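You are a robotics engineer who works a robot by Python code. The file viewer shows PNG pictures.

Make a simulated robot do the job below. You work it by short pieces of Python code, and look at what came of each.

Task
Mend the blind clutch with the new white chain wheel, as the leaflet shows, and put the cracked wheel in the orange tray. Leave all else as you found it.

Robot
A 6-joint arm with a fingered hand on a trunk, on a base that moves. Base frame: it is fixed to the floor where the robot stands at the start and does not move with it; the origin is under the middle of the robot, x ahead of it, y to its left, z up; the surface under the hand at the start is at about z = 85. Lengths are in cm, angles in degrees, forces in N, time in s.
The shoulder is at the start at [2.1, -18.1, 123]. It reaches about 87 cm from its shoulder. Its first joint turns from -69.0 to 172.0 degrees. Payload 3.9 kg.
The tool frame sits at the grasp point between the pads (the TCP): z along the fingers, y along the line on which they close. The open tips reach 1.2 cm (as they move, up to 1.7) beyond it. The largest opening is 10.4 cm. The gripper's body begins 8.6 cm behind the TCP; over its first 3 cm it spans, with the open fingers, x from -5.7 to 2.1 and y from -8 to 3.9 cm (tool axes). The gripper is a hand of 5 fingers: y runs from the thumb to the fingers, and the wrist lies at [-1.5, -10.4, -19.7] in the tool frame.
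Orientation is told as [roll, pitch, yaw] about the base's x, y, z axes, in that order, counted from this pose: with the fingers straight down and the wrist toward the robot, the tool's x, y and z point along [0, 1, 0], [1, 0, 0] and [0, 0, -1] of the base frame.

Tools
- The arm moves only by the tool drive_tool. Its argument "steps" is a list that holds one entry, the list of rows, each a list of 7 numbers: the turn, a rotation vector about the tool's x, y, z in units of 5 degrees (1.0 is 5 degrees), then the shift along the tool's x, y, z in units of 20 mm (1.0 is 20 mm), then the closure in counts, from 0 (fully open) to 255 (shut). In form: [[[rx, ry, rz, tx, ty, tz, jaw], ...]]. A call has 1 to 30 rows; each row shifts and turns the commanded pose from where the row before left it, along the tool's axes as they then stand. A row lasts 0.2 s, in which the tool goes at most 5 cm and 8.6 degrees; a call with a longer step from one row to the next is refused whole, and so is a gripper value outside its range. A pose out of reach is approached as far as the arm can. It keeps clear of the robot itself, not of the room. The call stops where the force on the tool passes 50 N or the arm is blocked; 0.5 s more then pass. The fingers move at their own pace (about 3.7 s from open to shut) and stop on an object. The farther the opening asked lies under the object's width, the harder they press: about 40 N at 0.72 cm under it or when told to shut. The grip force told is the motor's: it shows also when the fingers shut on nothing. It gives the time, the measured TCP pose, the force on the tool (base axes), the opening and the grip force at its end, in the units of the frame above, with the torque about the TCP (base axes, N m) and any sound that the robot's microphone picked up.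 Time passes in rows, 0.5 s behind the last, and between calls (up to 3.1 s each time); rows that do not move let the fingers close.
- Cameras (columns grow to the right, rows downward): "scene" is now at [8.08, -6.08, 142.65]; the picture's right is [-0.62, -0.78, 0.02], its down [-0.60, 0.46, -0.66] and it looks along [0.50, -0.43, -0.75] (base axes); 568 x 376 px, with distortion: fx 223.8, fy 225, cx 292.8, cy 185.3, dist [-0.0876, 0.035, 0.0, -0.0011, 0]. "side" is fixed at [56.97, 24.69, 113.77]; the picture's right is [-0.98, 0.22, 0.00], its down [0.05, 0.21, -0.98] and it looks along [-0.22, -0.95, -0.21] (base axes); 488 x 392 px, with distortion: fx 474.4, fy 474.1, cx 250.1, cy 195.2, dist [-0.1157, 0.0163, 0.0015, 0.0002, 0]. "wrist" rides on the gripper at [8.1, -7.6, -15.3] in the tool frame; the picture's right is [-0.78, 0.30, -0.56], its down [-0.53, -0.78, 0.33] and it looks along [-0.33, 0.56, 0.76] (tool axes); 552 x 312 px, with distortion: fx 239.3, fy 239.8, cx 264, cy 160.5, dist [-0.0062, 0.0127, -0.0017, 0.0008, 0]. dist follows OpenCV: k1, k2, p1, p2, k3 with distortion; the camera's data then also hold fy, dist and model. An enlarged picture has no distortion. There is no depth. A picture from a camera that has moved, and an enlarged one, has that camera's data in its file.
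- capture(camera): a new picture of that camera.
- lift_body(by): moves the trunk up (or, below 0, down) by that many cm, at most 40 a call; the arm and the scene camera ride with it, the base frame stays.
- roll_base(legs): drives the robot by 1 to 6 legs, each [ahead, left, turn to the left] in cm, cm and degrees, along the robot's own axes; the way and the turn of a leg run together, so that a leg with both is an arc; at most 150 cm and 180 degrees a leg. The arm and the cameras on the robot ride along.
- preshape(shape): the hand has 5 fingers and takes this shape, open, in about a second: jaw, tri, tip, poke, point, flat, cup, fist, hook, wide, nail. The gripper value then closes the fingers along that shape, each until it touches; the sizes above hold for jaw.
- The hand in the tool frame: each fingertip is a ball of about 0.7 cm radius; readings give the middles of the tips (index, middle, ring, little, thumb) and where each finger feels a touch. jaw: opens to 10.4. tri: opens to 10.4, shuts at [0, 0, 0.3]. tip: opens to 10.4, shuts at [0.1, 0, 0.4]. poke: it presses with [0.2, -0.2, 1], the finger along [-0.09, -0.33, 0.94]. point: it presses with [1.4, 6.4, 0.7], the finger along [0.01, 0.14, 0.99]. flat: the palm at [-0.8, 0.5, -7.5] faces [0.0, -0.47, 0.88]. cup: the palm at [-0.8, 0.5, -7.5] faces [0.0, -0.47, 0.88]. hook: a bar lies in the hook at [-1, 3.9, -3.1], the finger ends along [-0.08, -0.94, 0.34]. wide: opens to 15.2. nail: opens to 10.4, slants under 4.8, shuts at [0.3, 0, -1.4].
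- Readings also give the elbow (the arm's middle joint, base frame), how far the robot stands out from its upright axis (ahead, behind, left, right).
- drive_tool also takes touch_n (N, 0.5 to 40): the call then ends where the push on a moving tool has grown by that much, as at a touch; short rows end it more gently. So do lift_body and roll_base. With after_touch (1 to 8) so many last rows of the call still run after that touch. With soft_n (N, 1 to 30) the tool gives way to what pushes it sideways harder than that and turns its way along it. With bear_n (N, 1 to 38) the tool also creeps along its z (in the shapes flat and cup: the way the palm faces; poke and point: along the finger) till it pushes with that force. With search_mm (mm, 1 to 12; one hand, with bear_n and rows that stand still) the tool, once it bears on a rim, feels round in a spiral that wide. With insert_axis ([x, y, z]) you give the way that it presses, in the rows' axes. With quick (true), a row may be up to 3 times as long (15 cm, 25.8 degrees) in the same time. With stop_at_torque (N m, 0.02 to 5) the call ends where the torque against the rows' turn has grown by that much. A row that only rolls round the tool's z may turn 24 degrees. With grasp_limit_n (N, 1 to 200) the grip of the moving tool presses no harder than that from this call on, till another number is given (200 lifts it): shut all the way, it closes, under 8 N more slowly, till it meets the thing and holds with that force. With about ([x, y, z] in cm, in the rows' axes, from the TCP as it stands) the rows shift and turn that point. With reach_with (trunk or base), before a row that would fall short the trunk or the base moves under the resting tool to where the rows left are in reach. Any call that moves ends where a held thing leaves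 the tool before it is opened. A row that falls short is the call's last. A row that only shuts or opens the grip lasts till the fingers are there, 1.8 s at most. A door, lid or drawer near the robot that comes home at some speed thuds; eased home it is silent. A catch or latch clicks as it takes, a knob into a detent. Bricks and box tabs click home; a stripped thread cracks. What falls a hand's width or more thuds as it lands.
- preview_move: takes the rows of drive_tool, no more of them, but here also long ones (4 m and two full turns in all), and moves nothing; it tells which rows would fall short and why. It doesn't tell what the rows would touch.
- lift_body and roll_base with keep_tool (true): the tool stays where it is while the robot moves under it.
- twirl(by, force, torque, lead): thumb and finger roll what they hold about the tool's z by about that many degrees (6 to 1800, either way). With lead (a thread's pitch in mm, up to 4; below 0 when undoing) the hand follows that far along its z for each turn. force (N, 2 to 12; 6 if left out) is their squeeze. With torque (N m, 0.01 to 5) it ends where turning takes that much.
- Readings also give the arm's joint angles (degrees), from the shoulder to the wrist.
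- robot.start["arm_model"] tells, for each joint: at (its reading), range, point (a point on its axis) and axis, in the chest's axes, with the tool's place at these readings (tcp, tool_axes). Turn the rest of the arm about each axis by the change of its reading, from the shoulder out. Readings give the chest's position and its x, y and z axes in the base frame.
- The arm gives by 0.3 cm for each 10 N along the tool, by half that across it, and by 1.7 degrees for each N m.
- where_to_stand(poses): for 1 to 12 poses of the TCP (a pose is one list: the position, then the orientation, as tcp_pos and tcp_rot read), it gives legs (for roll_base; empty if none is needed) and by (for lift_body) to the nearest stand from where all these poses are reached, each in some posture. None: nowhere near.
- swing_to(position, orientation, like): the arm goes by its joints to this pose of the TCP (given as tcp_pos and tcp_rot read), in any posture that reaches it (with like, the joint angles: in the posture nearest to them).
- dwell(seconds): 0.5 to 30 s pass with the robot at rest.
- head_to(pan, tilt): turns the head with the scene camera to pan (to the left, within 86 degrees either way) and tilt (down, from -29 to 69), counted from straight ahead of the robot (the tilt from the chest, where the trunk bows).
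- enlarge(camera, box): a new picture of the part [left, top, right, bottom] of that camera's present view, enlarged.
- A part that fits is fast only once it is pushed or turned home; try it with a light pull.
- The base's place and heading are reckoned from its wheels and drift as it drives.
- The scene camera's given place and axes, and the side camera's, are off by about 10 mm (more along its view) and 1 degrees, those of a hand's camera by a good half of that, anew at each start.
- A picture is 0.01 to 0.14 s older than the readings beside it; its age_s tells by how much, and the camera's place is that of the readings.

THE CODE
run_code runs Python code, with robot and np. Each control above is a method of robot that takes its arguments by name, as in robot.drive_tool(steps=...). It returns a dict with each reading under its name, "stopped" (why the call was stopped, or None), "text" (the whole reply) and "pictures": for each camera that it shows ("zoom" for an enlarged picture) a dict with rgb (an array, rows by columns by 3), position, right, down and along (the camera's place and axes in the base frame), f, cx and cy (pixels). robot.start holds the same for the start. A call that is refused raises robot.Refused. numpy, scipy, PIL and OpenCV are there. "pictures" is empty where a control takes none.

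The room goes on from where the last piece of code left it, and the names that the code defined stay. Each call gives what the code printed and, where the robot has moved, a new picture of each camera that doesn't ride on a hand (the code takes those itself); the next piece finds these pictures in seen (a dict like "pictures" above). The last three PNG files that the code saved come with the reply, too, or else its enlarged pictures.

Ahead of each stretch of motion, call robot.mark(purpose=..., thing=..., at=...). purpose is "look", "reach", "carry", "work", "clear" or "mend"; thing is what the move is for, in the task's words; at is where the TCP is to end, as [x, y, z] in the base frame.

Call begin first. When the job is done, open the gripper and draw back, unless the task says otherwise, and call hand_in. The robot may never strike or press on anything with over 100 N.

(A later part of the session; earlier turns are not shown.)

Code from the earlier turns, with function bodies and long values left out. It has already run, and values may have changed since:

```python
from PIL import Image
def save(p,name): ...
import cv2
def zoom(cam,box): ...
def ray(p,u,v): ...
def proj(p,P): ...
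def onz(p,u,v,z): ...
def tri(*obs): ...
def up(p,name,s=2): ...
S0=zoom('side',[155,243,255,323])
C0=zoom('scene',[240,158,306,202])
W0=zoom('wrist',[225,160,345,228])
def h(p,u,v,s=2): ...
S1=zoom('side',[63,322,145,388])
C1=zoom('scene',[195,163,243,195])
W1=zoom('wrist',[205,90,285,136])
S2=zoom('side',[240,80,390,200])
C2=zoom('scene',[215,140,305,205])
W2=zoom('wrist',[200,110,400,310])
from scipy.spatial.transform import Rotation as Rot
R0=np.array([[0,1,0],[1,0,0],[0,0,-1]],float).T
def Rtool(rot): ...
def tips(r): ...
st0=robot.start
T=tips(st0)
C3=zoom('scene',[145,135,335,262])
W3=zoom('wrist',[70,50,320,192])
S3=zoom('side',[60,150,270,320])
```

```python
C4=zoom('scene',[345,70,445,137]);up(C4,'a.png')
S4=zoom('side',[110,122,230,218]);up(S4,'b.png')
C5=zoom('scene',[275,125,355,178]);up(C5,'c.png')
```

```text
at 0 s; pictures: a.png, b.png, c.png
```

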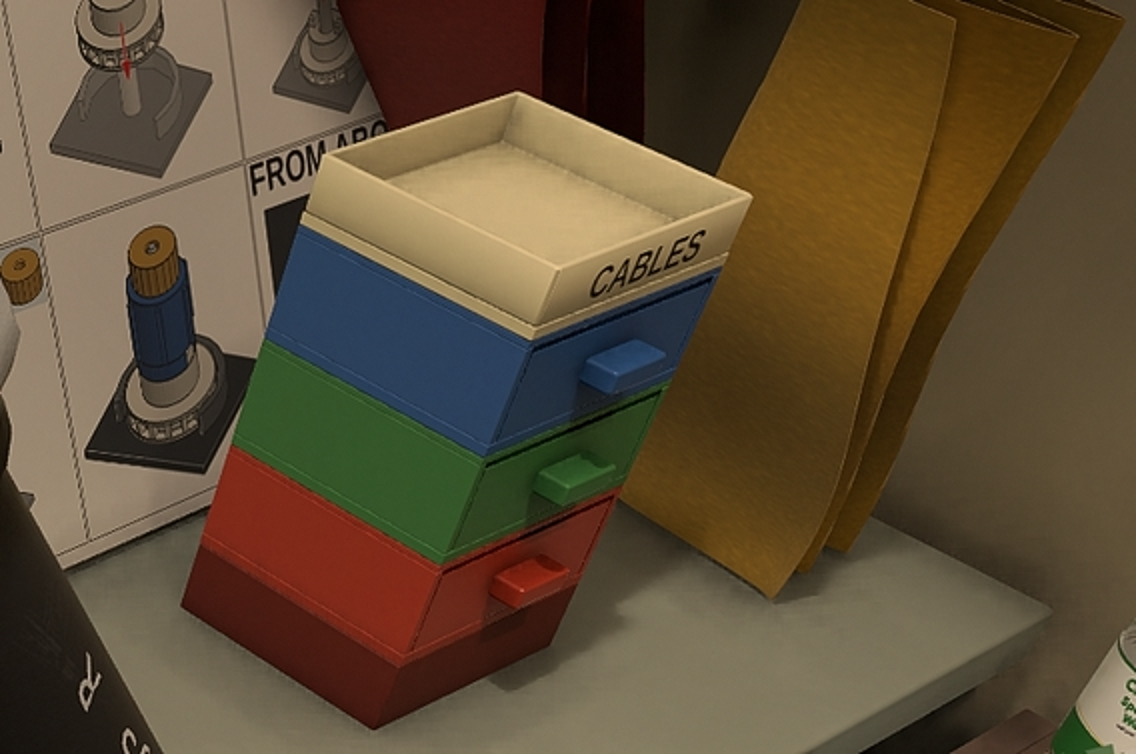

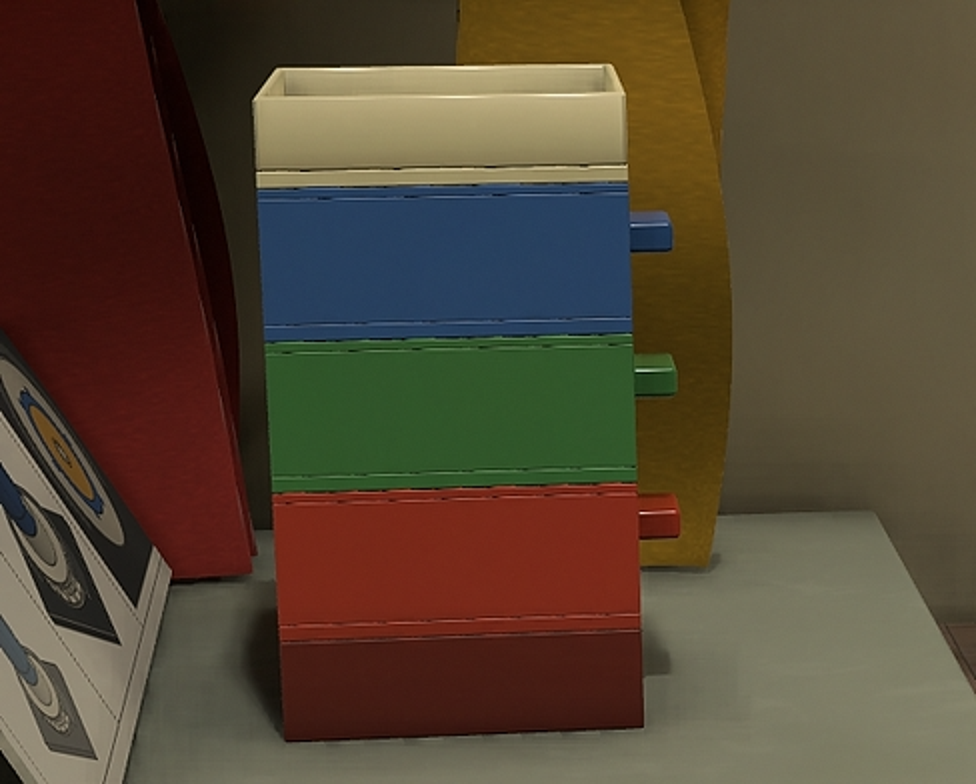

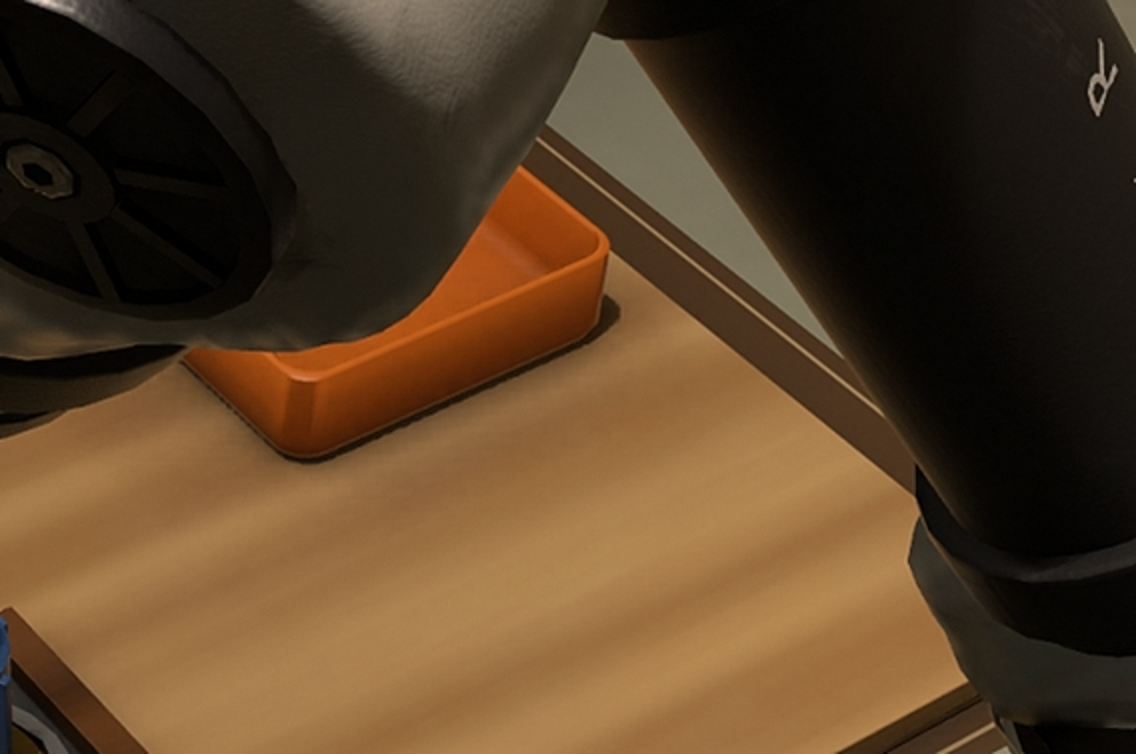

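```python
from scipy.optimize import least_squares
np.set_printoptions(precision=2,suppress=True,linewidth=150)
def camname(p): return {488:'side',568:'scene',552:'wrist'}[p['rgb'].shape[1]]
CAL={'side':np.zeros(6),'scene':np.zeros(6),'wrist':np.zeros(6)}
def corr(p,c=None):
    if c is None: c=CAL[camname(p)]
    A=np.array([p['right'],p['down'],p['along']],float).T
    A2=A@Rot.from_rotvec(np.radians(c[:3])).as_matrix()
    q=dict(p);q['position']=np.array(p['position'])+A@c[3:6];q['right'],q['down'],q['along']=A2.T
    return q
OBS={
'nut':[h(S0,416,70),h(C0,517,158),h(W0,735,278)],
'f1':[h(S0,91,699),h(C0,179,364),h(W0,401,41)],
'f2':[h(S0,805,644),h(W0,226,427)],
'f3':[h(S0,711,355),h(C0,879,446)],
'f4':[h(S0,97,396),h(C0,615,166)],
'whole':[h(S1,479,274),h(C1,508,297),h(W1,592,259)],
'dogA':[h(S1,456,288),h(C1,404,303),h(W1,537,174)],
'dogB':[h(S1,495,143),h(C1,590,231),h(W1,689,300)],
'b1':[h(C3,262,233),h(W3,703,58)],
'b2':[h(C3,472,612),h(W3,287,558)],
'mat':[h(C3,394,175),h(W3,840,172)],
'd1':[h(C4,324,153),h(S4,253,100)],
'd2':[h(C4,558,270),h(S4,626,93)],
'd3':[h(C4,752,196),h(S4,612,64)],
'd4':[h(C4,518,92),h(S4,277,66)],
'd5':[h(C4,181,606),h(S4,285,741)],
'd6':[h(C4,376,728),h(S4,644,726)],
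'crack':[h(S0,614,455),h(C0,615,467),h(W0,500,479)],
'tpin':[h(S2,838,439),h(C2,574,582),h(W2,381,489)],
'ipin1':[h(S2,231,502),h(C2,242,274),h(W3,932,365)],
'ipin2':[h(S2,290,349),h(C2,236,209),h(W3,994,336)],
'index0':[h(S2,183,592),h(C2,280,300),h(W3,921,402)],
'thumb0':[h(S2,834,553),h(C2,657,660)],
'mid0':[h(C2,358,270),h(W3,980,448)],
'ring0':[h(W3,1050,481)],
}
KNOWN={'index0':(T[0],0.1),'thumb0':(T[4],0.1),'mid0':(T[1],0.1),'ring0':(T[2],0.1)}
LEVEL=[['f1','f2','f3','f4'],['b1','b2'],['d1','d2','d3','d4'],['d5','d6'],['dogA','dogB']]
VERT=[]
def bundle(verbose=True):
    names=list(OBS)
    X0=[KNOWN[n][0] if n in KNOWN else tri(*[(corr(p),u,v) for p,u,v in OBS[n]])[0] for n in names]
    x0=np.r_[CAL['side'],CAL['scene'],CAL['wrist'],np.ravel(X0)]
    def res(x,det=False):
        c={'side':x[:6],'scene':x[6:12],'wrist':x[12:18]};P=dict(zip(names,x[18:].reshape(-1,3)));r=[];cache={};D={}
        for n in names:
            D[n]=[]
            for p,u,v in OBS[n]:
                if id(p) not in cache: cache[id(p)]=corr(p,c[camname(p)])
                q=cache[id(p)];dist=(P[n]-q['position'])@q['along']
                e=(proj(q,P[n])[0]-[u,v])/p['f']*dist
                D[n].append(round(float(np.linalg.norm(e)),3))
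                r+=list(e/np.hypot(0.03,0.7*dist/p['f']))
            if n in KNOWN: r+=list((P[n]-KNOWN[n][0])/KNOWN[n][1])
        for L in LEVEL:
            z=np.array([P[n][2] for n in L]);r+=list((z-z.mean())/0.02)
        for a,b in VERT: r+=list((P[a]-P[b])[:2]/0.03)
        r.append((P['mat'][2]-P['d5'][2]-0.1)/0.15)
        for k,s in (('side',1),('scene',1),('wrist',0.55)): r+=list(c[k]/(np.array([.7,.7,.7,.7,.7,1.2])*s))
        return (c,P,D) if det else np.array(r)
    s=least_squares(res,x0,loss='soft_l1',f_scale=1.5)
    c,P,D=res(s.x,True);CAL.update(c)
    if verbose:
        print(s.cost,c)
        for n in names: print(n,P[n],D[n],(P[n]-KNOWN[n][0]) if n in KNOWN else '')
    return P
P=bundle()
```

```text
13.995718425141042 {'side': array([-0.17,  0.22,  0.26, -0.15, -0.41, -0.57]), 'scene': array([ 0.58,  1.35, -0.23,  0.19,  0.09,  1.83]), 'wrist': array([-0.17, -0.25,  0.17, -0.06,  0.32,  0.21])}
nut [ 50.61 -34.77  93.69] [0.005, 0.032, 0.034] 
f1 [ 55.54 -30.1   87.13] [0.013, 0.02, 0.011] 
f2 [ 46.26 -29.46  87.13] [0.025, 0.031] 
f3 [ 45.71 -39.49  87.13] [0.017, 0.019] 
f4 [ 54.95 -40.06  87.14] [0.002, 0.002] 
whole [ 62.45 -21.55  88.46] [0.009, 0.011, 0.011] 
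dogA [ 62.51 -20.21  89.09] [0.014, 0.029, 0.008] 
dogB [ 62.34 -22.88  89.08] [0.008, 0.018, 0.008] 
b1 [ 71.65 -14.21  86.29] [0.107, 0.066] 
b2 [ 41.95 -12.34  86.29] [0.009, 0.005] 
mat [ 73.03 -22.77  85.  ] [0.027, 0.019] 
d1 [ 57.17 -91.44 104.64] [0.01, 0.032] 
d2 [ 46.21 -90.43 104.64] [0.009, 0.006] 
d3 [  45.49 -102.38  104.64] [0.007, 0.022] 
d4 [  56.34 -103.2   104.64] [0.022, 0.072] 
d5 [ 57.22 -91.43  84.9 ] [0.027, 0.014] 
d6 [ 46.27 -90.78  84.9 ] [0.05, 0.029] 
crack [ 47.93 -34.94  87.66] [0.005, 0.036, 0.039] 
tpin [ 33.44 -20.89 108.55] [0.035, 0.012, 0.023] 
ipin1 [ 43.99 -20.48 107.91] [0.02, 0.018, 0.019] 
ipin2 [ 43.09 -20.27 110.27] [0.014, 0.007, 0.008] 
index0 [ 44.52 -21.31 106.35] [0.001, 0.03, 0.028] [0.03 0.04 0.02]
thumb0 [ 32.78 -21.97 106.41] [0.043, 0.041] [-0.03 -0.1   0.04]
mid0 [ 44.59 -23.04 106.18] [0.012, 0.016] [-0.03  0.   -0.04]
ring0 [ 44.62 -24.65 106.6 ] [0.011] [ 0.04  0.06 -0.  ]
at 0 s; pictures: none, as the robot has not moved
```

```python
def circ(c,r,n=90):
    a=np.linspace(0,2*np.pi,n);return np.c_[c[0]+r*np.cos(a),c[1]+r*np.sin(a),np.full(n,c[2])]
def overlay(p,name,circles=(),pts=(),s=2,gain=1.0,balls=()):
    q=corr(p);im=cv2.resize(np.clip(np.asarray(p['rgb'])*gain,0,255).astype(np.uint8),None,fx=s,fy=s,interpolation=cv2.INTER_CUBIC)
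    for c,r in circles:
        for u,v in (proj(q,circ(c,r))+.5)*s-.5: cv2.circle(im,(int(round(u)),int(round(v))),1,(0,255,0),-1)
    for X in pts:
        u,v=(proj(q,X)[0]+.5)*s-.5;cv2.drawMarker(im,(int(round(u)),int(round(v))),(255,0,255),cv2.MARKER_CROSS,12,1)
    for X in balls:
        u,v=(proj(q,X)[0]+.5)*s-.5;rr=0.7*q['f']*s/((X-q['position'])@q['along']);cv2.circle(im,(int(round(u)),int(round(v))),int(rr),(255,0,255),1)
    Image.fromarray(im).save(name)
def fitcirc(obs,c0,r0,fix=None):
    def res(x):
        c=x[:3];r=x[3];out=[]
        for p,u,v in obs:
            q=corr(p);uv=proj(q,circ(c,r,1440));d=np.linalg.norm(uv-[u,v],axis=1).min()
            X=onz(q,u,v,c[2]);sg=np.sign(np.linalg.norm(X[:2]-c[:2])-r)
            out.append(sg*d/p['f']*np.linalg.norm(c-q['position']))
        if fix:
            for i,val in fix.items(): out.append((x[i]-val)*10)
        return out
    s=least_squares(res,np.r_[c0,r0],diff_step=1e-4);return s.x,np.round(s.fun,3)
AX=np.array([50.61,-34.77]);fx={0:AX[0],1:AX[1]}
print('nut top',fitcirc([h(S0,315,73),h(S0,518,68),h(S0,417,40),h(S0,417,103),h(C0,440,158),h(C0,594,158),h(C0,517,105),h(C0,517,210)],[*AX,93.7],1.4))
print('nut bottom',fitcirc([h(S0,420,196),h(C0,520,262)],[*AX,92.3],1.4,{**fx,3:1.4}))
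print('drum top',fitcirc([h(S0,291,175),h(S0,546,168),h(S0,420,213),h(C0,520,282)],[*AX,92.3],1.7,fx))
print('drum bot',fitcirc([h(S0,396,447),h(S0,470,443),h(C0,520,409)],[*AX,88.7],1.7,{**fx,3:1.7}))
print('hub bot',fitcirc([h(S0,425,526),h(C0,520,447)],[*AX,87.7],1.7,{**fx,3:1.7}))
print('flange',fitcirc([h(S0,232,492),h(S0,619,478),h(S0,425,565),h(C0,520,495),h(C0,666,385),h(W0,416,330)],[*AX,87.7],2.7))
WN=P['whole']
print('new hub top',fitcirc([h(S1,288,310),h(S1,667,245),h(S1,400,374),h(S1,570,183),h(C1,490,386),h(C1,530,213),h(W1,481,225),h(W1,620,373)],WN,1.7))
print('new flange top',fitcirc([h(S1,183,450),h(S1,783,345),h(S1,400,558),h(C1,490,497),h(C1,329,385),h(C1,722,340),h(W1,376,245),h(W1,600,478),h(W1,490,132),h(W1,712,360)],WN-[0,0,1.2],2.7))
print('new flange bottom',fitcirc([h(S1,400,652),h(C1,500,538),h(W1,349,275),h(W1,570,506)],WN-[0,0,2.2],2.7,{0:WN[0],1:WN[1],3:2.7}))
for nm,o in (('f1',h(S0,91,760)),('f2',h(S0,806,704))):
    oo,d=ray(corr(o[0]),o[1],o[2]);t=(P[nm][:2]-oo[:2])@d[:2]/(d[:2]@d[:2]);print(nm,oo+t*d)
def ctri(*obs): return tri(*[(corr(p),u,v) for p,u,v in obs])
print('tray',ctri(h(S3,462,452),h(C5,302,380)),ctri(h(S3,470,372),h(C5,607,243)))
```

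```text
nut top (array([ 50.6 , -34.79,  93.68,   1.38]), array([ 0.01,  0.02, -0.02, -0.01, -0.01, -0.01, -0.01, -0.02]))
nut bottom (array([ 50.61, -34.77,  92.4 ,   1.4 ]), array([ 0.02, -0.03,  0.  , -0.  , -0.  ]))
drum top (array([ 50.61, -34.77,  92.27,   1.76]), array([ 0.  ,  0.01,  0.01, -0.01,  0.  ,  0.  ]))
drum bot (array([ 50.61, -34.77,  88.86,   1.7 ]), array([-0.01,  0.01, -0.01,  0.  , -0.  , -0.  ]))
hub bot (array([ 50.61, -34.77,  87.75,   1.7 ]), array([ 0.04, -0.06,  0.  , -0.  , -0.  ]))
flange (array([ 50.64, -34.77,  87.6 ,   2.69]), array([ 0.01,  0.02,  0.01,  0.02, -0.02, -0.03]))
new hub top (array([ 62.44, -21.56,  88.45,   1.7 ]), array([ 0.  , -0.  ,  0.01,  0.01, -0.01,  0.  ,  0.01,  0.01]))
new flange top (array([ 62.45, -21.57,  87.24,   2.7 ]), array([ 0.01,  0.01,  0.01, -0.02, -0.01,  0.  , -0.01,  0.  ,  0.01, -0.01]))
new flange bottom (array([ 62.45, -21.55,  86.35,   2.7 ]), array([ 0.06, -0.06, -0.05,  0.  ,  0.01, -0.  , -0.01]))
f1 [ 55.59 -30.1   86.29]
f2 [ 46.28 -29.47  86.29]
tray (array([ 55.49, -49.85,  89.2 ]), [0.018341153029129323, 0.01834115302912747]) (array([ 54.84, -60.14,  89.24]), [0.1257749569591207, 0.1257749569591053])
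at 0 s; pictures: none, as the robot has not moved
```

```python
ST=dict(st0)
def cnt(w): return float(np.clip(255*(1-w/10.4),0,255))
def show(r):
    global ST
    ST=r;print(r['text']);return r
def mkrows(poses,jaws,start=None):
    p=np.array((start or ST)['tcp_pos'],float);R=Rtool((start or ST)['tcp_rot']);rows=[]
    for (q,Rq),j in zip(poses,jaws):
        rv=Rot.from_matrix(R.T@Rq).as_rotvec(degrees=True)/5;t=R.T@(np.array(q)-p)/2
        rows.append([float(v) for v in (*rv,*t,j)]);p=np.array(q,float);R=Rq
    return rows
for yaw in (-3.5,):
  for nm,X in (('above',[50.6,-34.8,98]),('nut',[50.6,-34.8,93.4]),('wheel',[50.6,-34.8,88.7]),('new',[62.4,-21.6,88.4]),('newup',[62.4,-21.6,97]),('tray',[60,-55,89]),('trayup',[60,-55,96]),('park',[50,-23,87.4]),('park2',[46,-23,87.4]),('park3',[48,-46,87.4])):
    rows=mkrows([(X,Rtool([0,0,yaw]))],[0])
    print(nm,robot.preview_move(steps=[rows])['text'])
q=corr(S3)
for uv in ((157,462),(466,450),(472,371),(196,381)): print(onz(q,*h(S3,*uv)[1:],89.22))
```

```text
above every row is in reach
fingertips at the last pose, as now bent (base frame): [[56.4, -34.4, 97.8], [56.4, -36.1, 97.7], [56.2, -37.8, 98.1], [56.0, -39.3, 100.0], [44.6, -34.3, 97.9]]
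nut every row is in reach
fingertips at the last pose, as now bent (base frame): [[56.4, -34.4, 93.2], [56.4, -36.1, 93.1], [56.2, -37.8, 93.5], [56.0, -39.3, 95.4], [44.6, -34.3, 93.3]]
wheel every row is in reach
fingertips at the last pose, as now bent (base frame): [[56.3, -34.4, 88.5], [56.3, -36.1, 88.4], [56.2, -37.8, 88.8], [56.0, -39.3, 90.7], [44.6, -34.3, 88.6]]
new would fall short: row 1 (row 1: joint 6 at its end (1 is at the shoulder); short by 10.2 cm and 2.0 degrees; another posture of the arm reaches the last pose; with reach_with the robot looks for a place from which the rows are in reach)
fingertips at the last pose, as now bent (base frame): [[68.1, -21.2, 88.2], [68.1, -22.9, 88.1], [68.0, -24.6, 88.5], [67.8, -26.1, 90.4], [56.4, -21.1, 88.3]]
newup would fall short: row 1 (row 1: joint 6 at its end (1 is at the shoulder); short by 8.4 cm and 1.0 degrees; another posture of the arm reaches the last pose; with reach_with the robot looks for a place from which the rows are in reach)
fingertips at the last pose, as now bent (base frame): [[68.2, -21.2, 96.8], [68.2, -22.9, 96.7], [68.0, -24.6, 97.1], [67.8, -26.1, 99.0], [56.4, -21.1, 96.9]]
tray would fall short: row 1 (row 1: joint 6 at its end (1 is at the shoulder); short by 21.1 cm and 2.0 degrees; another posture of the arm reaches the last pose; with reach_with the robot looks for a place from which the rows are in reach)
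fingertips at the last pose, as now bent (base frame): [[65.7, -54.6, 88.7], [65.7, -56.3, 88.6], [65.6, -58.0, 89.0], [65.4, -59.5, 90.9], [54.0, -54.5, 88.9]]
trayup would fall short: row 1 (row 1: joint 6 at its end (1 is at the shoulder); short by 19.5 cm and 2.0 degrees; another posture of the arm reaches the last pose; with reach_with the robot looks for a place from which the rows are in reach)
fingertips at the last pose, as now bent (base frame): [[65.8, -54.6, 95.7], [65.8, -56.3, 95.6], [65.6, -58.0, 96.0], [65.4, -59.5, 97.9], [54.0, -54.5, 95.9]]
park every row is in reach
fingertips at the last pose, as now bent (base frame): [[55.7, -22.6, 87.2], [55.7, -24.3, 87.1], [55.6, -26.0, 87.5], [55.4, -27.5, 89.4], [44.0, -22.5, 87.3]]
park2 every row is in reach
fingertips at the last pose, as now bent (base frame): [[51.7, -22.6, 87.2], [51.7, -24.3, 87.1], [51.6, -26.0, 87.5], [51.4, -27.5, 89.4], [40.0, -22.5, 87.3]]
park3 would fall short: row 1 (row 1: joint 6 at its end (1 is at the shoulder); short by 4.8 cm and 0.0 degrees; another posture of the arm reaches the last pose; with reach_with the robot looks for a place from which the rows are in reach)
fingertips at the last pose, as now bent (base frame): [[53.7, -45.6, 87.2], [53.7, -47.3, 87.1], [53.6, -49.0, 87.5], [53.4, -50.5, 89.4], [42.0, -45.5, 87.3]]
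[ 66.13 -51.2   89.22]
[ 55.34 -49.93  89.22]
[ 54.69 -59.96  89.22]
[ 65.56 -61.19  89.22]
at 0 s; pictures: scene, side
```

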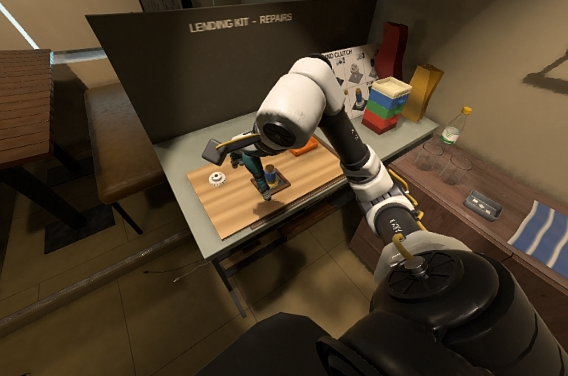

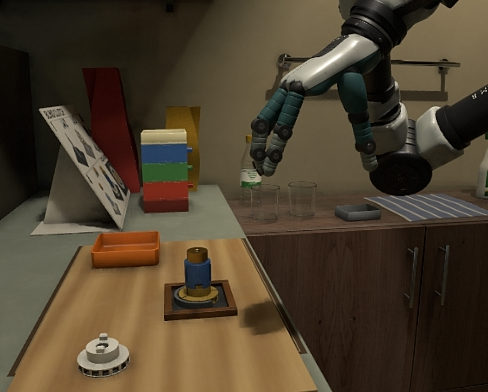

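```python
AM=st0['arm_model'];Q0=np.array(AM['at']);PT=np.array(AM['point']);AXS=np.array(AM['axis']);RG=np.array(AM['range']);IDX=[0,1,3,4,5,6]
def fk(q,st=None,allp=False,dz=0):
    st=st or ST
    R=np.eye(3);t=np.zeros(3);pts=[]
    for i in IDX:
        pts.append(R@PT[i]+t)
        Ri=Rot.from_rotvec(AXS[i]/np.linalg.norm(AXS[i])*np.radians(q[i]-Q0[i])).as_matrix()
        t=R@(PT[i]-Ri@PT[i])+t;R=R@Ri
    C=np.array(st['chest axes']).T;c=np.array(st['chest position'])+[0,0,dz]
    p=C@(R@np.array(AM['tcp'])+t)+c;Rt=C@R@np.array(AM['tool_axes']).T
    if allp: return p,Rt,np.array(pts)@C.T+c
    return p,Rt
def ik(X,Rt,q0,dz=0):
    def res(x):
        q=np.zeros(7);q[IDX]=x;p,R=fk(q,dz=dz)
        return np.r_[p-X,Rot.from_matrix(R.T@Rt).as_rotvec(degrees=True)*0.5]
    s=least_squares(res,np.array(q0)[IDX]);q=np.zeros(7);q[IDX]=(s.x+180)%360-180
    return q,s.cost
def marg(q): return min(min(q[i]-RG[i,0],RG[i,1]-q[i]) for i in IDX)
print(fk(Q0,allp=True))
PO={'above':[50.6,-34.8,98],'wheel':[50.6,-34.8,88.7],'new':[62.4,-21.6,88.4],'tray':[60.4,-55.5,89],'park':[50,-23,87.4]}
for yaw in (-60,-45,-30,-15,-3.5,15,30,45,56.5):
    print('yaw',yaw)
    for n,X in PO.items():
        q,c=ik(np.array(X),Rtool([0,0,yaw]),Q0);print('  ',n,q,round(c,3),round(marg(q),1))
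rng=np.random.default_rng(0)
for n,X in {**PO,'start':st0['tcp_pos']}.items():
    sols=[]
    for k in range(30):
        q,c=ik(np.array(X),Rtool([0,0,-3.5]),rng.uniform(RG[:,0],RG[:,1]))
        if c<1e-3 and not any(np.abs(q-s).max()<1 for s in sols): sols.append(q)
    for q in sols:
        if marg(q)>-15: print(n,q,round(marg(q),1),fk(q,allp=True)[2][2])
```

```text
(array([ 38.57, -21.62, 106.76]), array([[-0.,  1.,  0.],
       [ 1.,  0., -0.],
       [-0.,  0., -1.]]), array([[  2.07, -11.16, 122.99],
       [  2.07, -18.13, 122.99],
       [ 17.09, -41.25, 104.44],
       [ 23.18, -38.16, 111.95],
       [ 28.12, -23.09, 126.48],
       [ 31.43, -23.1 , 122.09]]))
yaw -60
   above [  34.21   30.2     0.    107.07  178.11  116.62 -132.33] 0.0 -14.1
   wheel [  24.67   27.48    0.    102.31  175.95  103.72 -127.6 ] 0.0 -11.9
   new [  43.31    0.57    0.     75.91  148.98   95.25 -129.24] 0.0 15.0
   tray [ -79.12  144.53    0.     36.71  -38.64   30.89 -128.19] 0.0 -13.1
   park [  22.2     3.94    0.    109.32  151.25  106.4  -134.61] 0.0 8.6
yaw -45
   above [  31.59   36.44    0.    107.55 -168.15  108.28 -138.34] 0.0 -4.1
   wheel [  21.7    33.14    0.    103.18 -172.35   95.2  -135.91] 0.0 -8.3
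   new [  39.91    3.82    0.     80.77  158.59   90.01 -142.07] 0.0 5.4
   tray [ -76.77  140.49    0.     42.77  -27.01   20.42 -153.85] 0.0 -10.8
   park [  19.8     9.59    0.    111.48  163.94  101.09 -142.73] 0.0 0.1
yaw -30
   above [  29.18   42.5     0.    106.25 -154.95   98.75 -146.5 ] 0.0 9.1
   wheel [  19.28   38.67    0.    102.04 -160.23   85.88 -146.05] 0.0 3.8
   new [  37.82    7.81    0.     82.61  170.26   84.96 -154.7 ] 0.0 -6.3
   tray [-76.07 136.86   0.    49.46   5.04  13.11 160.34] 0.0 -10.1
   park [  18.19   16.      0.    111.58  177.79   95.11 -150.74] 0.0 -13.8
yaw -15
   above [  27.21   47.48    0.    103.23 -142.49   89.41 -157.99] 0.0 14.0
   wheel [  17.6    43.17    0.     98.92 -147.87   76.97 -159.48] 0.0 12.5
   new [  36.96   11.86    0.     81.64 -177.07   80.23 -168.12] 0.0 -13.1
   tray [  51.76   42.98    0.     32.85 -139.36   56.22  155.77] 0.0 16.2
   park [  17.27   22.09    0.    109.71 -168.33   88.43 -160.29] 0.0 -4.3
yaw -3.5
   above [  26.32   49.98    0.     99.81 -133.41   83.71 -169.42] 0.0 2.6
   wheel [  17.08   45.38    0.     95.31 -138.21   71.73 -172.52] 0.0 -0.5
   new [  37.11   14.56    0.     79.13 -167.24   77.21 -179.51] 0.0 -7.5
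   tray [  57.79   42.73    0.     21.04 -132.     56.    135.1 ] 0.0 19.0
   park [  17.06   25.95    0.    107.05 -158.03   83.52 -169.53] 0.0 2.5
yaw 15
   above [  26.84   50.96    0.     92.69 -120.33   79.94  168.47] 0.0 3.5
   wheel [  18.25   46.25    0.     87.82 -123.54   68.9   162.72] 0.0 9.3
   new [  38.89   17.61    0.     72.3  -152.37   74.71  159.9 ] 0.0 11.6
   tray [  69.13   42.69    0.      1.38 -126.51   57.93  104.91] 1.08 -0.6
   park [  17.84   29.9     0.    100.89 -142.49   78.25  171.62] 0.0 0.4
yaw 30
   above [-39.82 124.09   0.    96.11  -6.38  16.64 108.09] 0.0 22.9
   wheel [ -56.59  146.13    0.     83.01 -133.35  -21.72 -104.62] 0.0 0.9
   new [  41.85   18.79    0.     64.55 -142.47   75.63  141.91] 0.0 21.5
   tray [  69.32   43.24    0.      1.15 -124.56   64.85   91.3 ] 6.119 -0.9
   park [  19.78   30.92    0.     94.64 -131.76   78.12  154.  ] 0.0 18.0
yaw 45
   above [  33.83   46.5     0.     78.2  -108.52   89.37  131.65] 0.0 25.6
   wheel [ -59.63  147.36    0.     76.66 -140.26  -34.14 -108.44] 0.0 -0.4
   new [  46.33   18.99    0.     54.86 -135.7    79.    123.8 ] 0.0 28.3
   tray [  69.86   43.5     0.      1.23 -125.37   71.79   79.25] 15.688 -0.8
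   park [  22.96   30.41    0.     87.69 -123.97   81.98  136.28] 0.0 33.0
yaw 56.5
   above [  37.99   43.94    0.     71.95 -107.94   96.08  118.8 ] 0.0 18.9
   wheel [ -62.62  148.84    0.     70.85 -143.69  -43.88 -112.79] 0.0 -1.8
   new [  50.93   18.66    0.     45.79 -133.08   82.54  110.01] 0.0 30.9
   tray [  70.48   43.48    0.      1.46 -127.45   76.96   70.53] 25.827 -0.5
   park [  26.14   29.32    0.     82.02 -120.43   87.    123.38] 0.0 28.0
above [  26.32   49.98    0.     99.81 -133.41   83.71 -169.42] 2.6 [ 13.45 -43.48 104.75]
above [ -36.99  136.4     0.     96.52  -79.61   11.14 -140.82] 10.6 [ 19.57 -40.96 139.64]
above [ 25.28  29.63   0.   114.52  26.86 -97.88  14.45] 17.1 [ 16.03 -34.5   97.66]
above [-35.97 126.89   0.   116.08  35.66 -22.74  96.75] 20.1 [ 16.73 -44.61 136.73]
wheel [  17.08   45.38    0.     95.31 -138.21   71.73 -172.52] -0.5 [ 10.87 -41.69 101.27]
wheel [-54.25 131.48   0.   102.78  -4.37 -16.75 138.56] 11.7 [ 22.02 -42.93 132.57]
wheel [ -54.2   155.58    0.    103.42 -178.45   17.48  -23.05] -14.5 [ 28.86 -31.81 137.12]
wheel [ 16.23  25.61   0.   108.29  21.5  -83.88  10.86] 31.1 [ 12.13 -32.44  94.73]
new [ 36.99  -2.58   0.    80.91  -4.78 -78.63   3.63] 20.4 [ 23.33 -16.64  97.48]
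new [  37.11   14.56    0.     79.13 -167.24   77.21 -179.51] -7.5 [ 22.79 -26.45  98.37]
tray [  57.79   42.73    0.     21.04 -132.     56.    135.1 ] 19.0 [ 23.79 -40.59 111.66]
tray [ 84.37  32.86   0.    -8.51  30.04 -44.7  -43.78] -10.5 [ 30.02 -36.09 122.09]
tray [ 53.58  34.78   0.    42.89  35.36 -64.5  -23.69] 40.9 [ 25.14 -37.01 108.29]
park [  17.06   25.95    0.    107.05 -158.03   83.52 -169.53] 2.5 [ 12.51 -32.62  94.96]
park [ 16.92  -1.01   0.   111.08  -3.04 -88.68   2.47] 22.0 [ 13.28 -17.55  91.71]
park [-58.21 152.95   0.   111.05  -3.17 -28.73 158.77] -6.0 [ 29.21 -33.18 134.89]
start [  34.19   43.52    0.    133.46 -132.49  116.7  -146.4 ] -1.7 [ 17.27 -40.92 104.18]
start [-13.3  132.08   0.   150.44  43.36 -43.8  106.45] -6.4 [ 10.93 -42.7  143.55]
at 0 s; pictures: none, as the robot has not moved
```

```python
Xa=np.array([50.6,-34.8,100.5])
qa,c=ik(Xa,Rtool([0,0,-3.5]),[25,30,0,114,27,-98,14]);print(qa,c)
p0=fk(Q0)[0]
for s in np.linspace(0,1,11):
    q=Q0+(qa-Q0)*s;p,R,pts=fk(q,allp=True);d=(Xa-p0)/np.linalg.norm(Xa-p0)
    print(round(s,1),p,'dev',round(np.linalg.norm(np.cross(p-p0,d)),1),'z',R[:,2],'cam',p+R@[8.1,-7.6,-15.3],'wrist',pts[4])
print(robot.where_to_stand(poses=[[*X,0,0,-3.5] for X in PO.values()])['text'])
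# could this posture do it, with another trunk height or stand?
def ikc(X,yaw,off):
    q=Q0.copy();ps=fk(Q0)[0]
    for s in np.linspace(.25,1,4): q,c=ik(ps+(np.array(X)-off-ps)*s,Rtool([0,0,yaw*s]),q)
    qq=q.copy()
    for i in (4,6):
        if qq[i]>0: qq[i]-=360
    return marg(qq) if c<1e-3 else -99
for off in ([0,0,0],[0,0,12],[0,0,-12],[0,10,0],[6,10,0],[8,0,0]):
    print(off,{n:max((round(ikc(X,y,np.array(off)),0),y) for y in (-60,-45,-30,-20,-10,0)) for n,X in PO.items()})
```

```text
[  28.5    30.26    0.    115.34   28.21 -101.63   15.07] 1.398353164521062e-17
0.0 [ 38.57 -21.62 106.76] dev 0.0 z [ 0. -0. -1.] cam [ 30.96 -13.5  122.05] wrist [ 28.12 -23.09 126.48]
0.1 [ 39.2  -12.15 111.78] dev 7.3 z [ 0.06  0.5  -0.87] cam [ 29.86 -13.19 128.19] wrist [ 27.76 -23.86 127.01]
0.2 [ 37.19  -5.85 121.03] dev 13.4 z [-0.04  0.9  -0.44] cam [ 29.33 -16.64 134.41] wrist [ 27.74 -25.03 127.57]
0.3 [ 35.05  -5.74 132.48] dev 21.2 z [-0.17  0.97  0.17] cam [ 30.75 -23.27 138.11] wrist [ 28.13 -26.53 128.  ]
0.4 [ 35.41 -12.26 142.44] dev 30.9 z [-0.18  0.65  0.74] cam [ 34.26 -30.48 137.5 ] wrist [ 28.96 -28.25 128.19]
0.5 [ 39.39 -23.02 147.14] dev 38.6 z [0.01 0.08 1.  ] cam [ 38.53 -35.31 132.81] wrist [ 30.21 -30.06 128.01]
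0.6 [ 46.   -33.93 144.56] dev 40.4 z [ 0.33 -0.47  0.82] cam [ 41.79 -36.26 126.27] wrist [ 31.84 -31.83 127.37]
0.7 [ 52.63 -41.24 135.34] dev 35.0 z [ 0.59 -0.75  0.29] cam [ 43.15 -34.01 120.66] wrist [ 33.76 -33.39 126.25]
0.8 [ 56.44 -43.08 122.46] dev 24.1 z [ 0.64 -0.68 -0.35] cam [ 43.14 -30.59 117.52] wrist [ 35.86 -34.62 124.64]
0.9 [ 55.74 -40.11 109.8 ] dev 11.2 z [ 0.41 -0.37 -0.83] cam [ 42.99 -27.83 116.46] wrist [ 38.01 -35.4  122.59]
1.0 [ 50.6 -34.8 100.5] dev 0.0 z [-0.  0. -1.] cam [ 43.51 -26.25 115.8 ] wrist [ 40.08 -35.66 120.22]
legs: [[7.5, 0.0, 0.0]]
by: 0.0
[0, 0, 0] {'above': (np.float64(17.0), -20), 'wheel': (np.float64(12.0), -20), 'new': (np.float64(-9.0), -10), 'tray': (np.float64(-1.0), -45), 'park': (np.float64(0.0), -10)}
[0, 0, 12] {'above': (np.float64(10.0), -20), 'wheel': (np.float64(5.0), -20), 'new': (np.float64(-10.0), -10), 'tray': (-99, 0), 'park': (np.float64(-5.0), -10)}
[0, 0, -12] {'above': (np.float64(7.0), -10), 'wheel': (np.float64(18.0), -20), 'new': (np.float64(-8.0), -10), 'tray': (np.float64(-2.0), -45), 'park': (np.float64(6.0), -10)}
[0, 10, 0] {'above': (np.float64(22.0), -30), 'wheel': (np.float64(17.0), -30), 'new': (np.float64(-4.0), -20), 'tray': (-99, 0), 'park': (np.float64(9.0), -20)}
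[6, 10, 0] {'above': (np.float64(38.0), -30), 'wheel': (np.float64(26.0), -30), 'new': (np.float64(1.0), -10), 'tray': (np.float64(-1.0), -45), 'park': (np.float64(20.0), -10)}
[8, 0, 0] {'above': (np.float64(28.0), -10), 'wheel': (np.float64(25.0), -10), 'new': (np.float64(-5.0), 0), 'tray': (np.float64(13.0), -45), 'park': (np.float64(11.0), 0)}
at 0 s; pictures: scene, side
```

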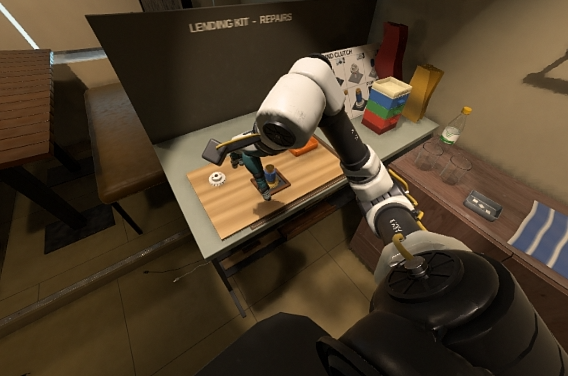

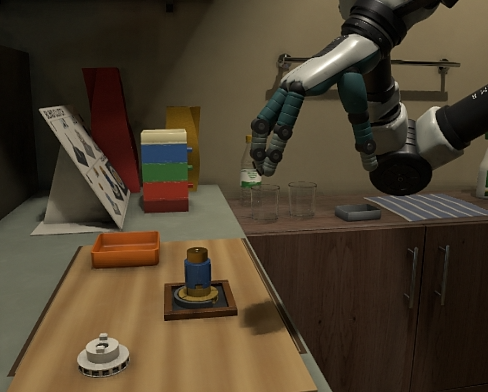

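```python
robot.mark(purpose='reach',thing='brass nut of the blind clutch',at=[50.6,-34.8,100.5])
show(robot.preshape(shape='tip'))
try:
    show(robot.swing_to(position=[50.6,-34.8,100.5],orientation=[0,0,-3.5],like=[float(v) for v in qa]))
except robot.Refused as e: print('REFUSED',e)
```

```text
clock: 0.9
tcp_pos: [38.66, -21.86, 106.59]
tcp_rot: [0.1, 0.0, 0.0]
ft_force: [-0.3, -0.4, 0.6]
moment: [-0.02, 0.0, -0.03]
width: 10.3
gripper_force: 0.1
shape: tip
fingertips: [[0.06, 5.82, 0.28], [-0.93, -0.4, -4.21], [-2.55, -0.68, -5.3], [-3.76, -0.88, -5.57], [0.03, -5.85, 0.22]]
joint angles: [34.2, 44.2, 0.0, 132.9, -130.1, 114.9, -148.4]
elbow: [17.12, -41.13, 104.65]
trunk travel left (down, up): [-33.5, 12.3]
robot x, y, heading: [-0.09, -0.08, 0.0]
stands out: [45.4, 28.4, 28.4, 49.4]
chest position: [-1.84, -0.38, 123.05]
chest axes: [[0.9991, 0.0001, -0.0418], [0.0, 1.0, 0.0031], [0.0418, -0.0031, 0.9991]]
head pan, tilt: [-38.6, 46.7]
clock: 8.7
tcp_pos: [50.69, -34.93, 100.51]
tcp_rot: [-0.2, -0.2, -3.6]
ft_force: [-0.3, -0.2, -0.3]
moment: [0.02, -0.01, 0.0]
width: 10.39
gripper_force: 0.0
shape: tip
fingertips: [[0.12, 5.74, 0.16], [-0.91, -0.49, -4.77], [-2.52, -0.78, -5.54], [-3.59, -0.81, -6.18], [0.0, -5.98, 0.18]]
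joint angles: [28.8, 29.5, 0.0, 116.0, 27.2, -102.5, 14.9]
elbow: [17.52, -34.52, 98.46]
trunk travel left (down, up): [-33.5, 12.3]
robot x, y, heading: [-0.09, -0.08, 0.0]
stands out: [57.4, 28.4, 28.4, 41.8]
chest position: [-1.79, -0.38, 123.05]
chest axes: [[0.9991, 0.0001, -0.0421], [0.0, 1.0, 0.0031], [0.0421, -0.0031, 0.9991]]
head pan, tilt: [-38.6, 46.7]
at 9 s; pictures: scene, side
```

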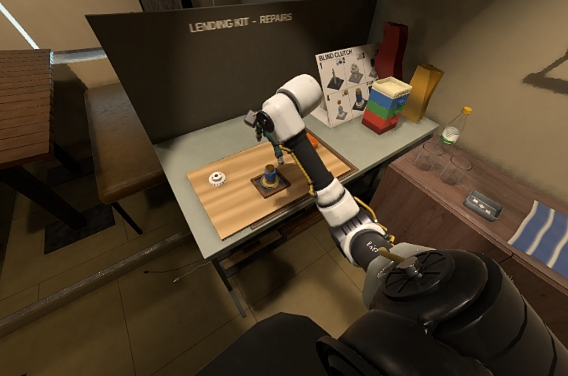

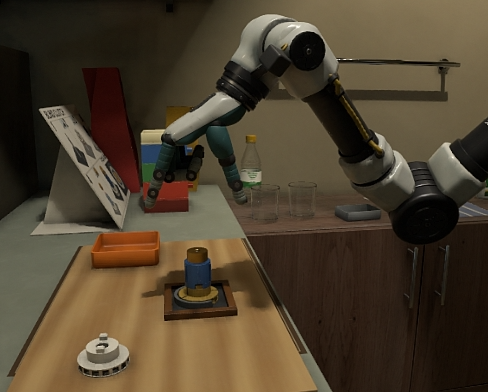

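```python
st1=ST;T1=tips(st1);print(T1)
S5=zoom('side',[135,150,265,255]);overlay(S5,'a.png',balls=[T1[0],T1[4]],pts=[P['nut']])
C6=zoom('scene',[230,135,320,195]);overlay(C6,'b.png',balls=[T1[0],T1[4]],pts=[P[k] for k in ('nut','f1','f2','f3','f4')])
W4=zoom('wrist',[170,90,400,310]);overlay(W4,'c.png',balls=[T1[0],T1[4]],pts=[P[k] for k in ('nut','f1','f2','f3','f4','whole')])
```

```text
[[ 56.43 -35.17 100.37]
 [ 50.13 -35.79 105.28]
 [ 49.74 -37.38 106.06]
 [ 49.64 -38.44 106.7 ]
 [ 44.72 -34.56 100.31]]
at 9 s; pictures: a.png, b.png, c.png
```

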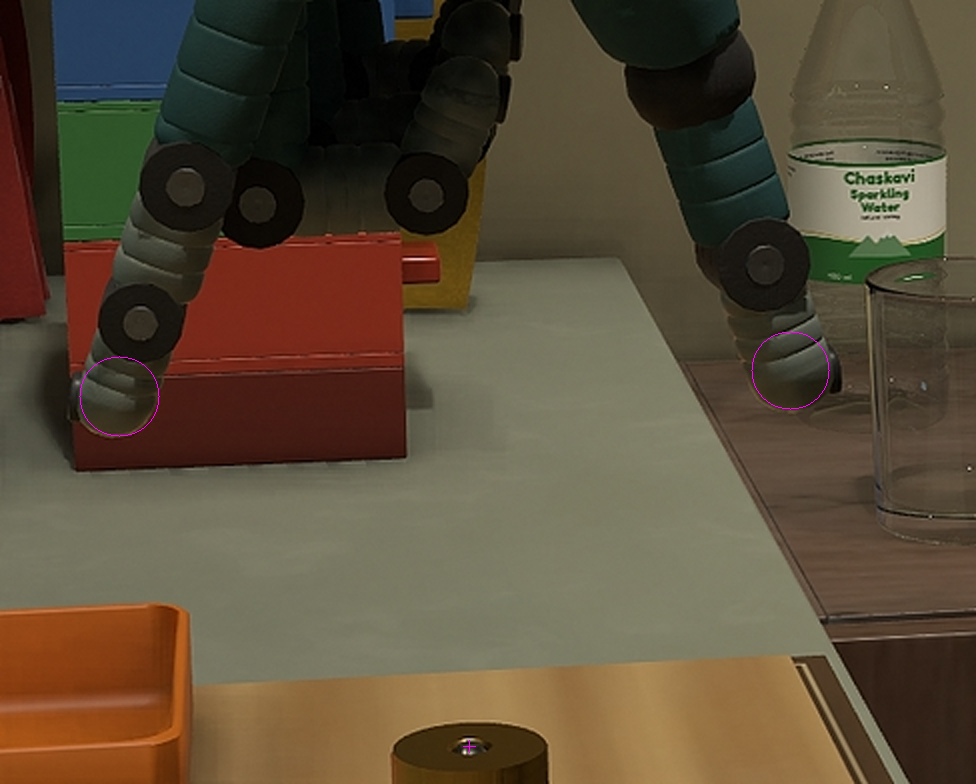

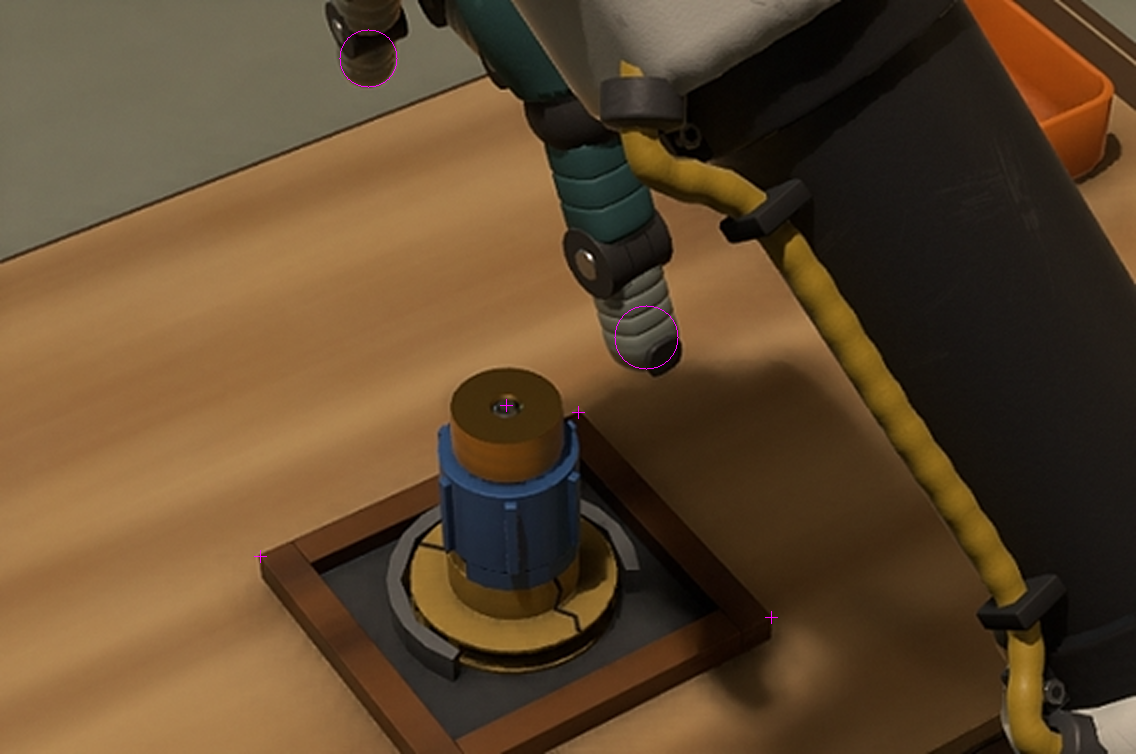

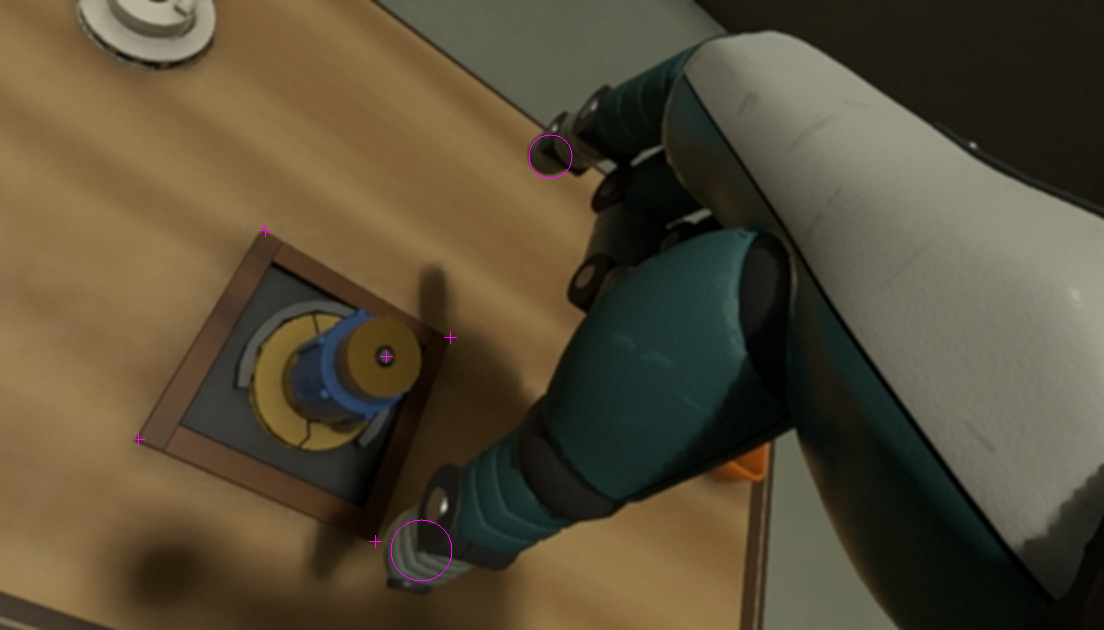

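```python
from scipy.spatial.transform import Slerp
YAW=-3.5;RT=Rtool([0,0,YAW])
def brief(r):
    global ST
    ST=r
    skip=('elbow','trunk','robot x','stands','chest','head')
    print(' | '.join(l for l in r['text'].split('\n') if not l.startswith(skip)));return r
def ease(n): 
    s=np.arange(1,n+1)/n;return 0.5*s+0.5*(3*s**2-2*s**3)
def line(X,n,jaw,R=None,extra=0,**kw):
    R=RT if R is None else R
    p=np.array(ST['tcp_pos']);sl=Slerp([0,1],Rot.from_matrix([Rtool(ST['tcp_rot']),R]))
    poses=[(p+(np.array(X)-p)*s,sl(min(s,1)).as_matrix()) for s in ease(n)]+[(np.array(X),R)]*extra
    return brief(robot.drive_tool(steps=[mkrows(poses,[jaw]*len(poses))],**kw))
X=[50.65,-34.82,93.48]
robot.mark(purpose='reach',thing='brass nut of the blind clutch',at=X)
line(X,11,cnt(3.9))
T2=tips(ST);print(T2,(T2[0]+T2[4])/2)
def look(Xc=None,circles=(),pts=(),half=4.0,gain=1.3,balls=True,cams=('side','scene','wrist')):
    T=tips(ST);Xc=np.array(ST['tcp_pos']) if Xc is None else np.array(Xc);out=[]
    for cam,nm in zip(cams,('a.png','b.png','c.png')):
        p=robot.capture(camera=cam)['pictures'][cam];q=corr(p);u,v=proj(q,Xc)[0];H_,W_=p['rgb'].shape[:2]
        hh=half*p['f']/((Xc-q['position'])@q['along']);hh=max(hh,H_/13);hw=hh*W_/H_
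        box=[int(max(0,u-hw)),int(max(0,v-hh)),int(min(W_,u+hw)),int(min(H_,v+hh))]
        z=zoom(cam,box);overlay(z,nm,circles=circles,pts=pts,gain=gain,balls=[T[0],T[4]] if balls else []);out.append(z)
    return out
L=look([*AX,93])
```

```text
clock: 11.3 | tcp_pos: [50.51, -34.62, 93.42] | tcp_rot: [0.1, 0.3, -3.6] | ft_force: [-0.2, 0.2, 0.1] | moment: [-0.02, 0.0, 0.0] | width: 3.83 | gripper_force: 0.1 | shape: tip | fingertips: [[0.04, 2.58, 0.39], [-0.91, -0.49, -4.77], [-2.45, -0.71, -5.52], [-3.7, -0.86, -6.17], [0.04, -2.9, 0.32]] | joint angles: [20.6, 27.2, 0.0, 112.8, 23.6, -92.5, 13.1] | joints allow a turn about the tool's z of: [90.0, -80.0]
[[ 53.09 -34.74  93.02]
 [ 49.99 -35.51  98.19]
 [ 49.68 -37.03  98.94]
 [ 49.45 -38.27  99.59]
 [ 47.62 -34.4   93.12]] [ 50.35 -34.57  93.07]
at 11 s; pictures: scene, side, a.png, b.png, c.png
```

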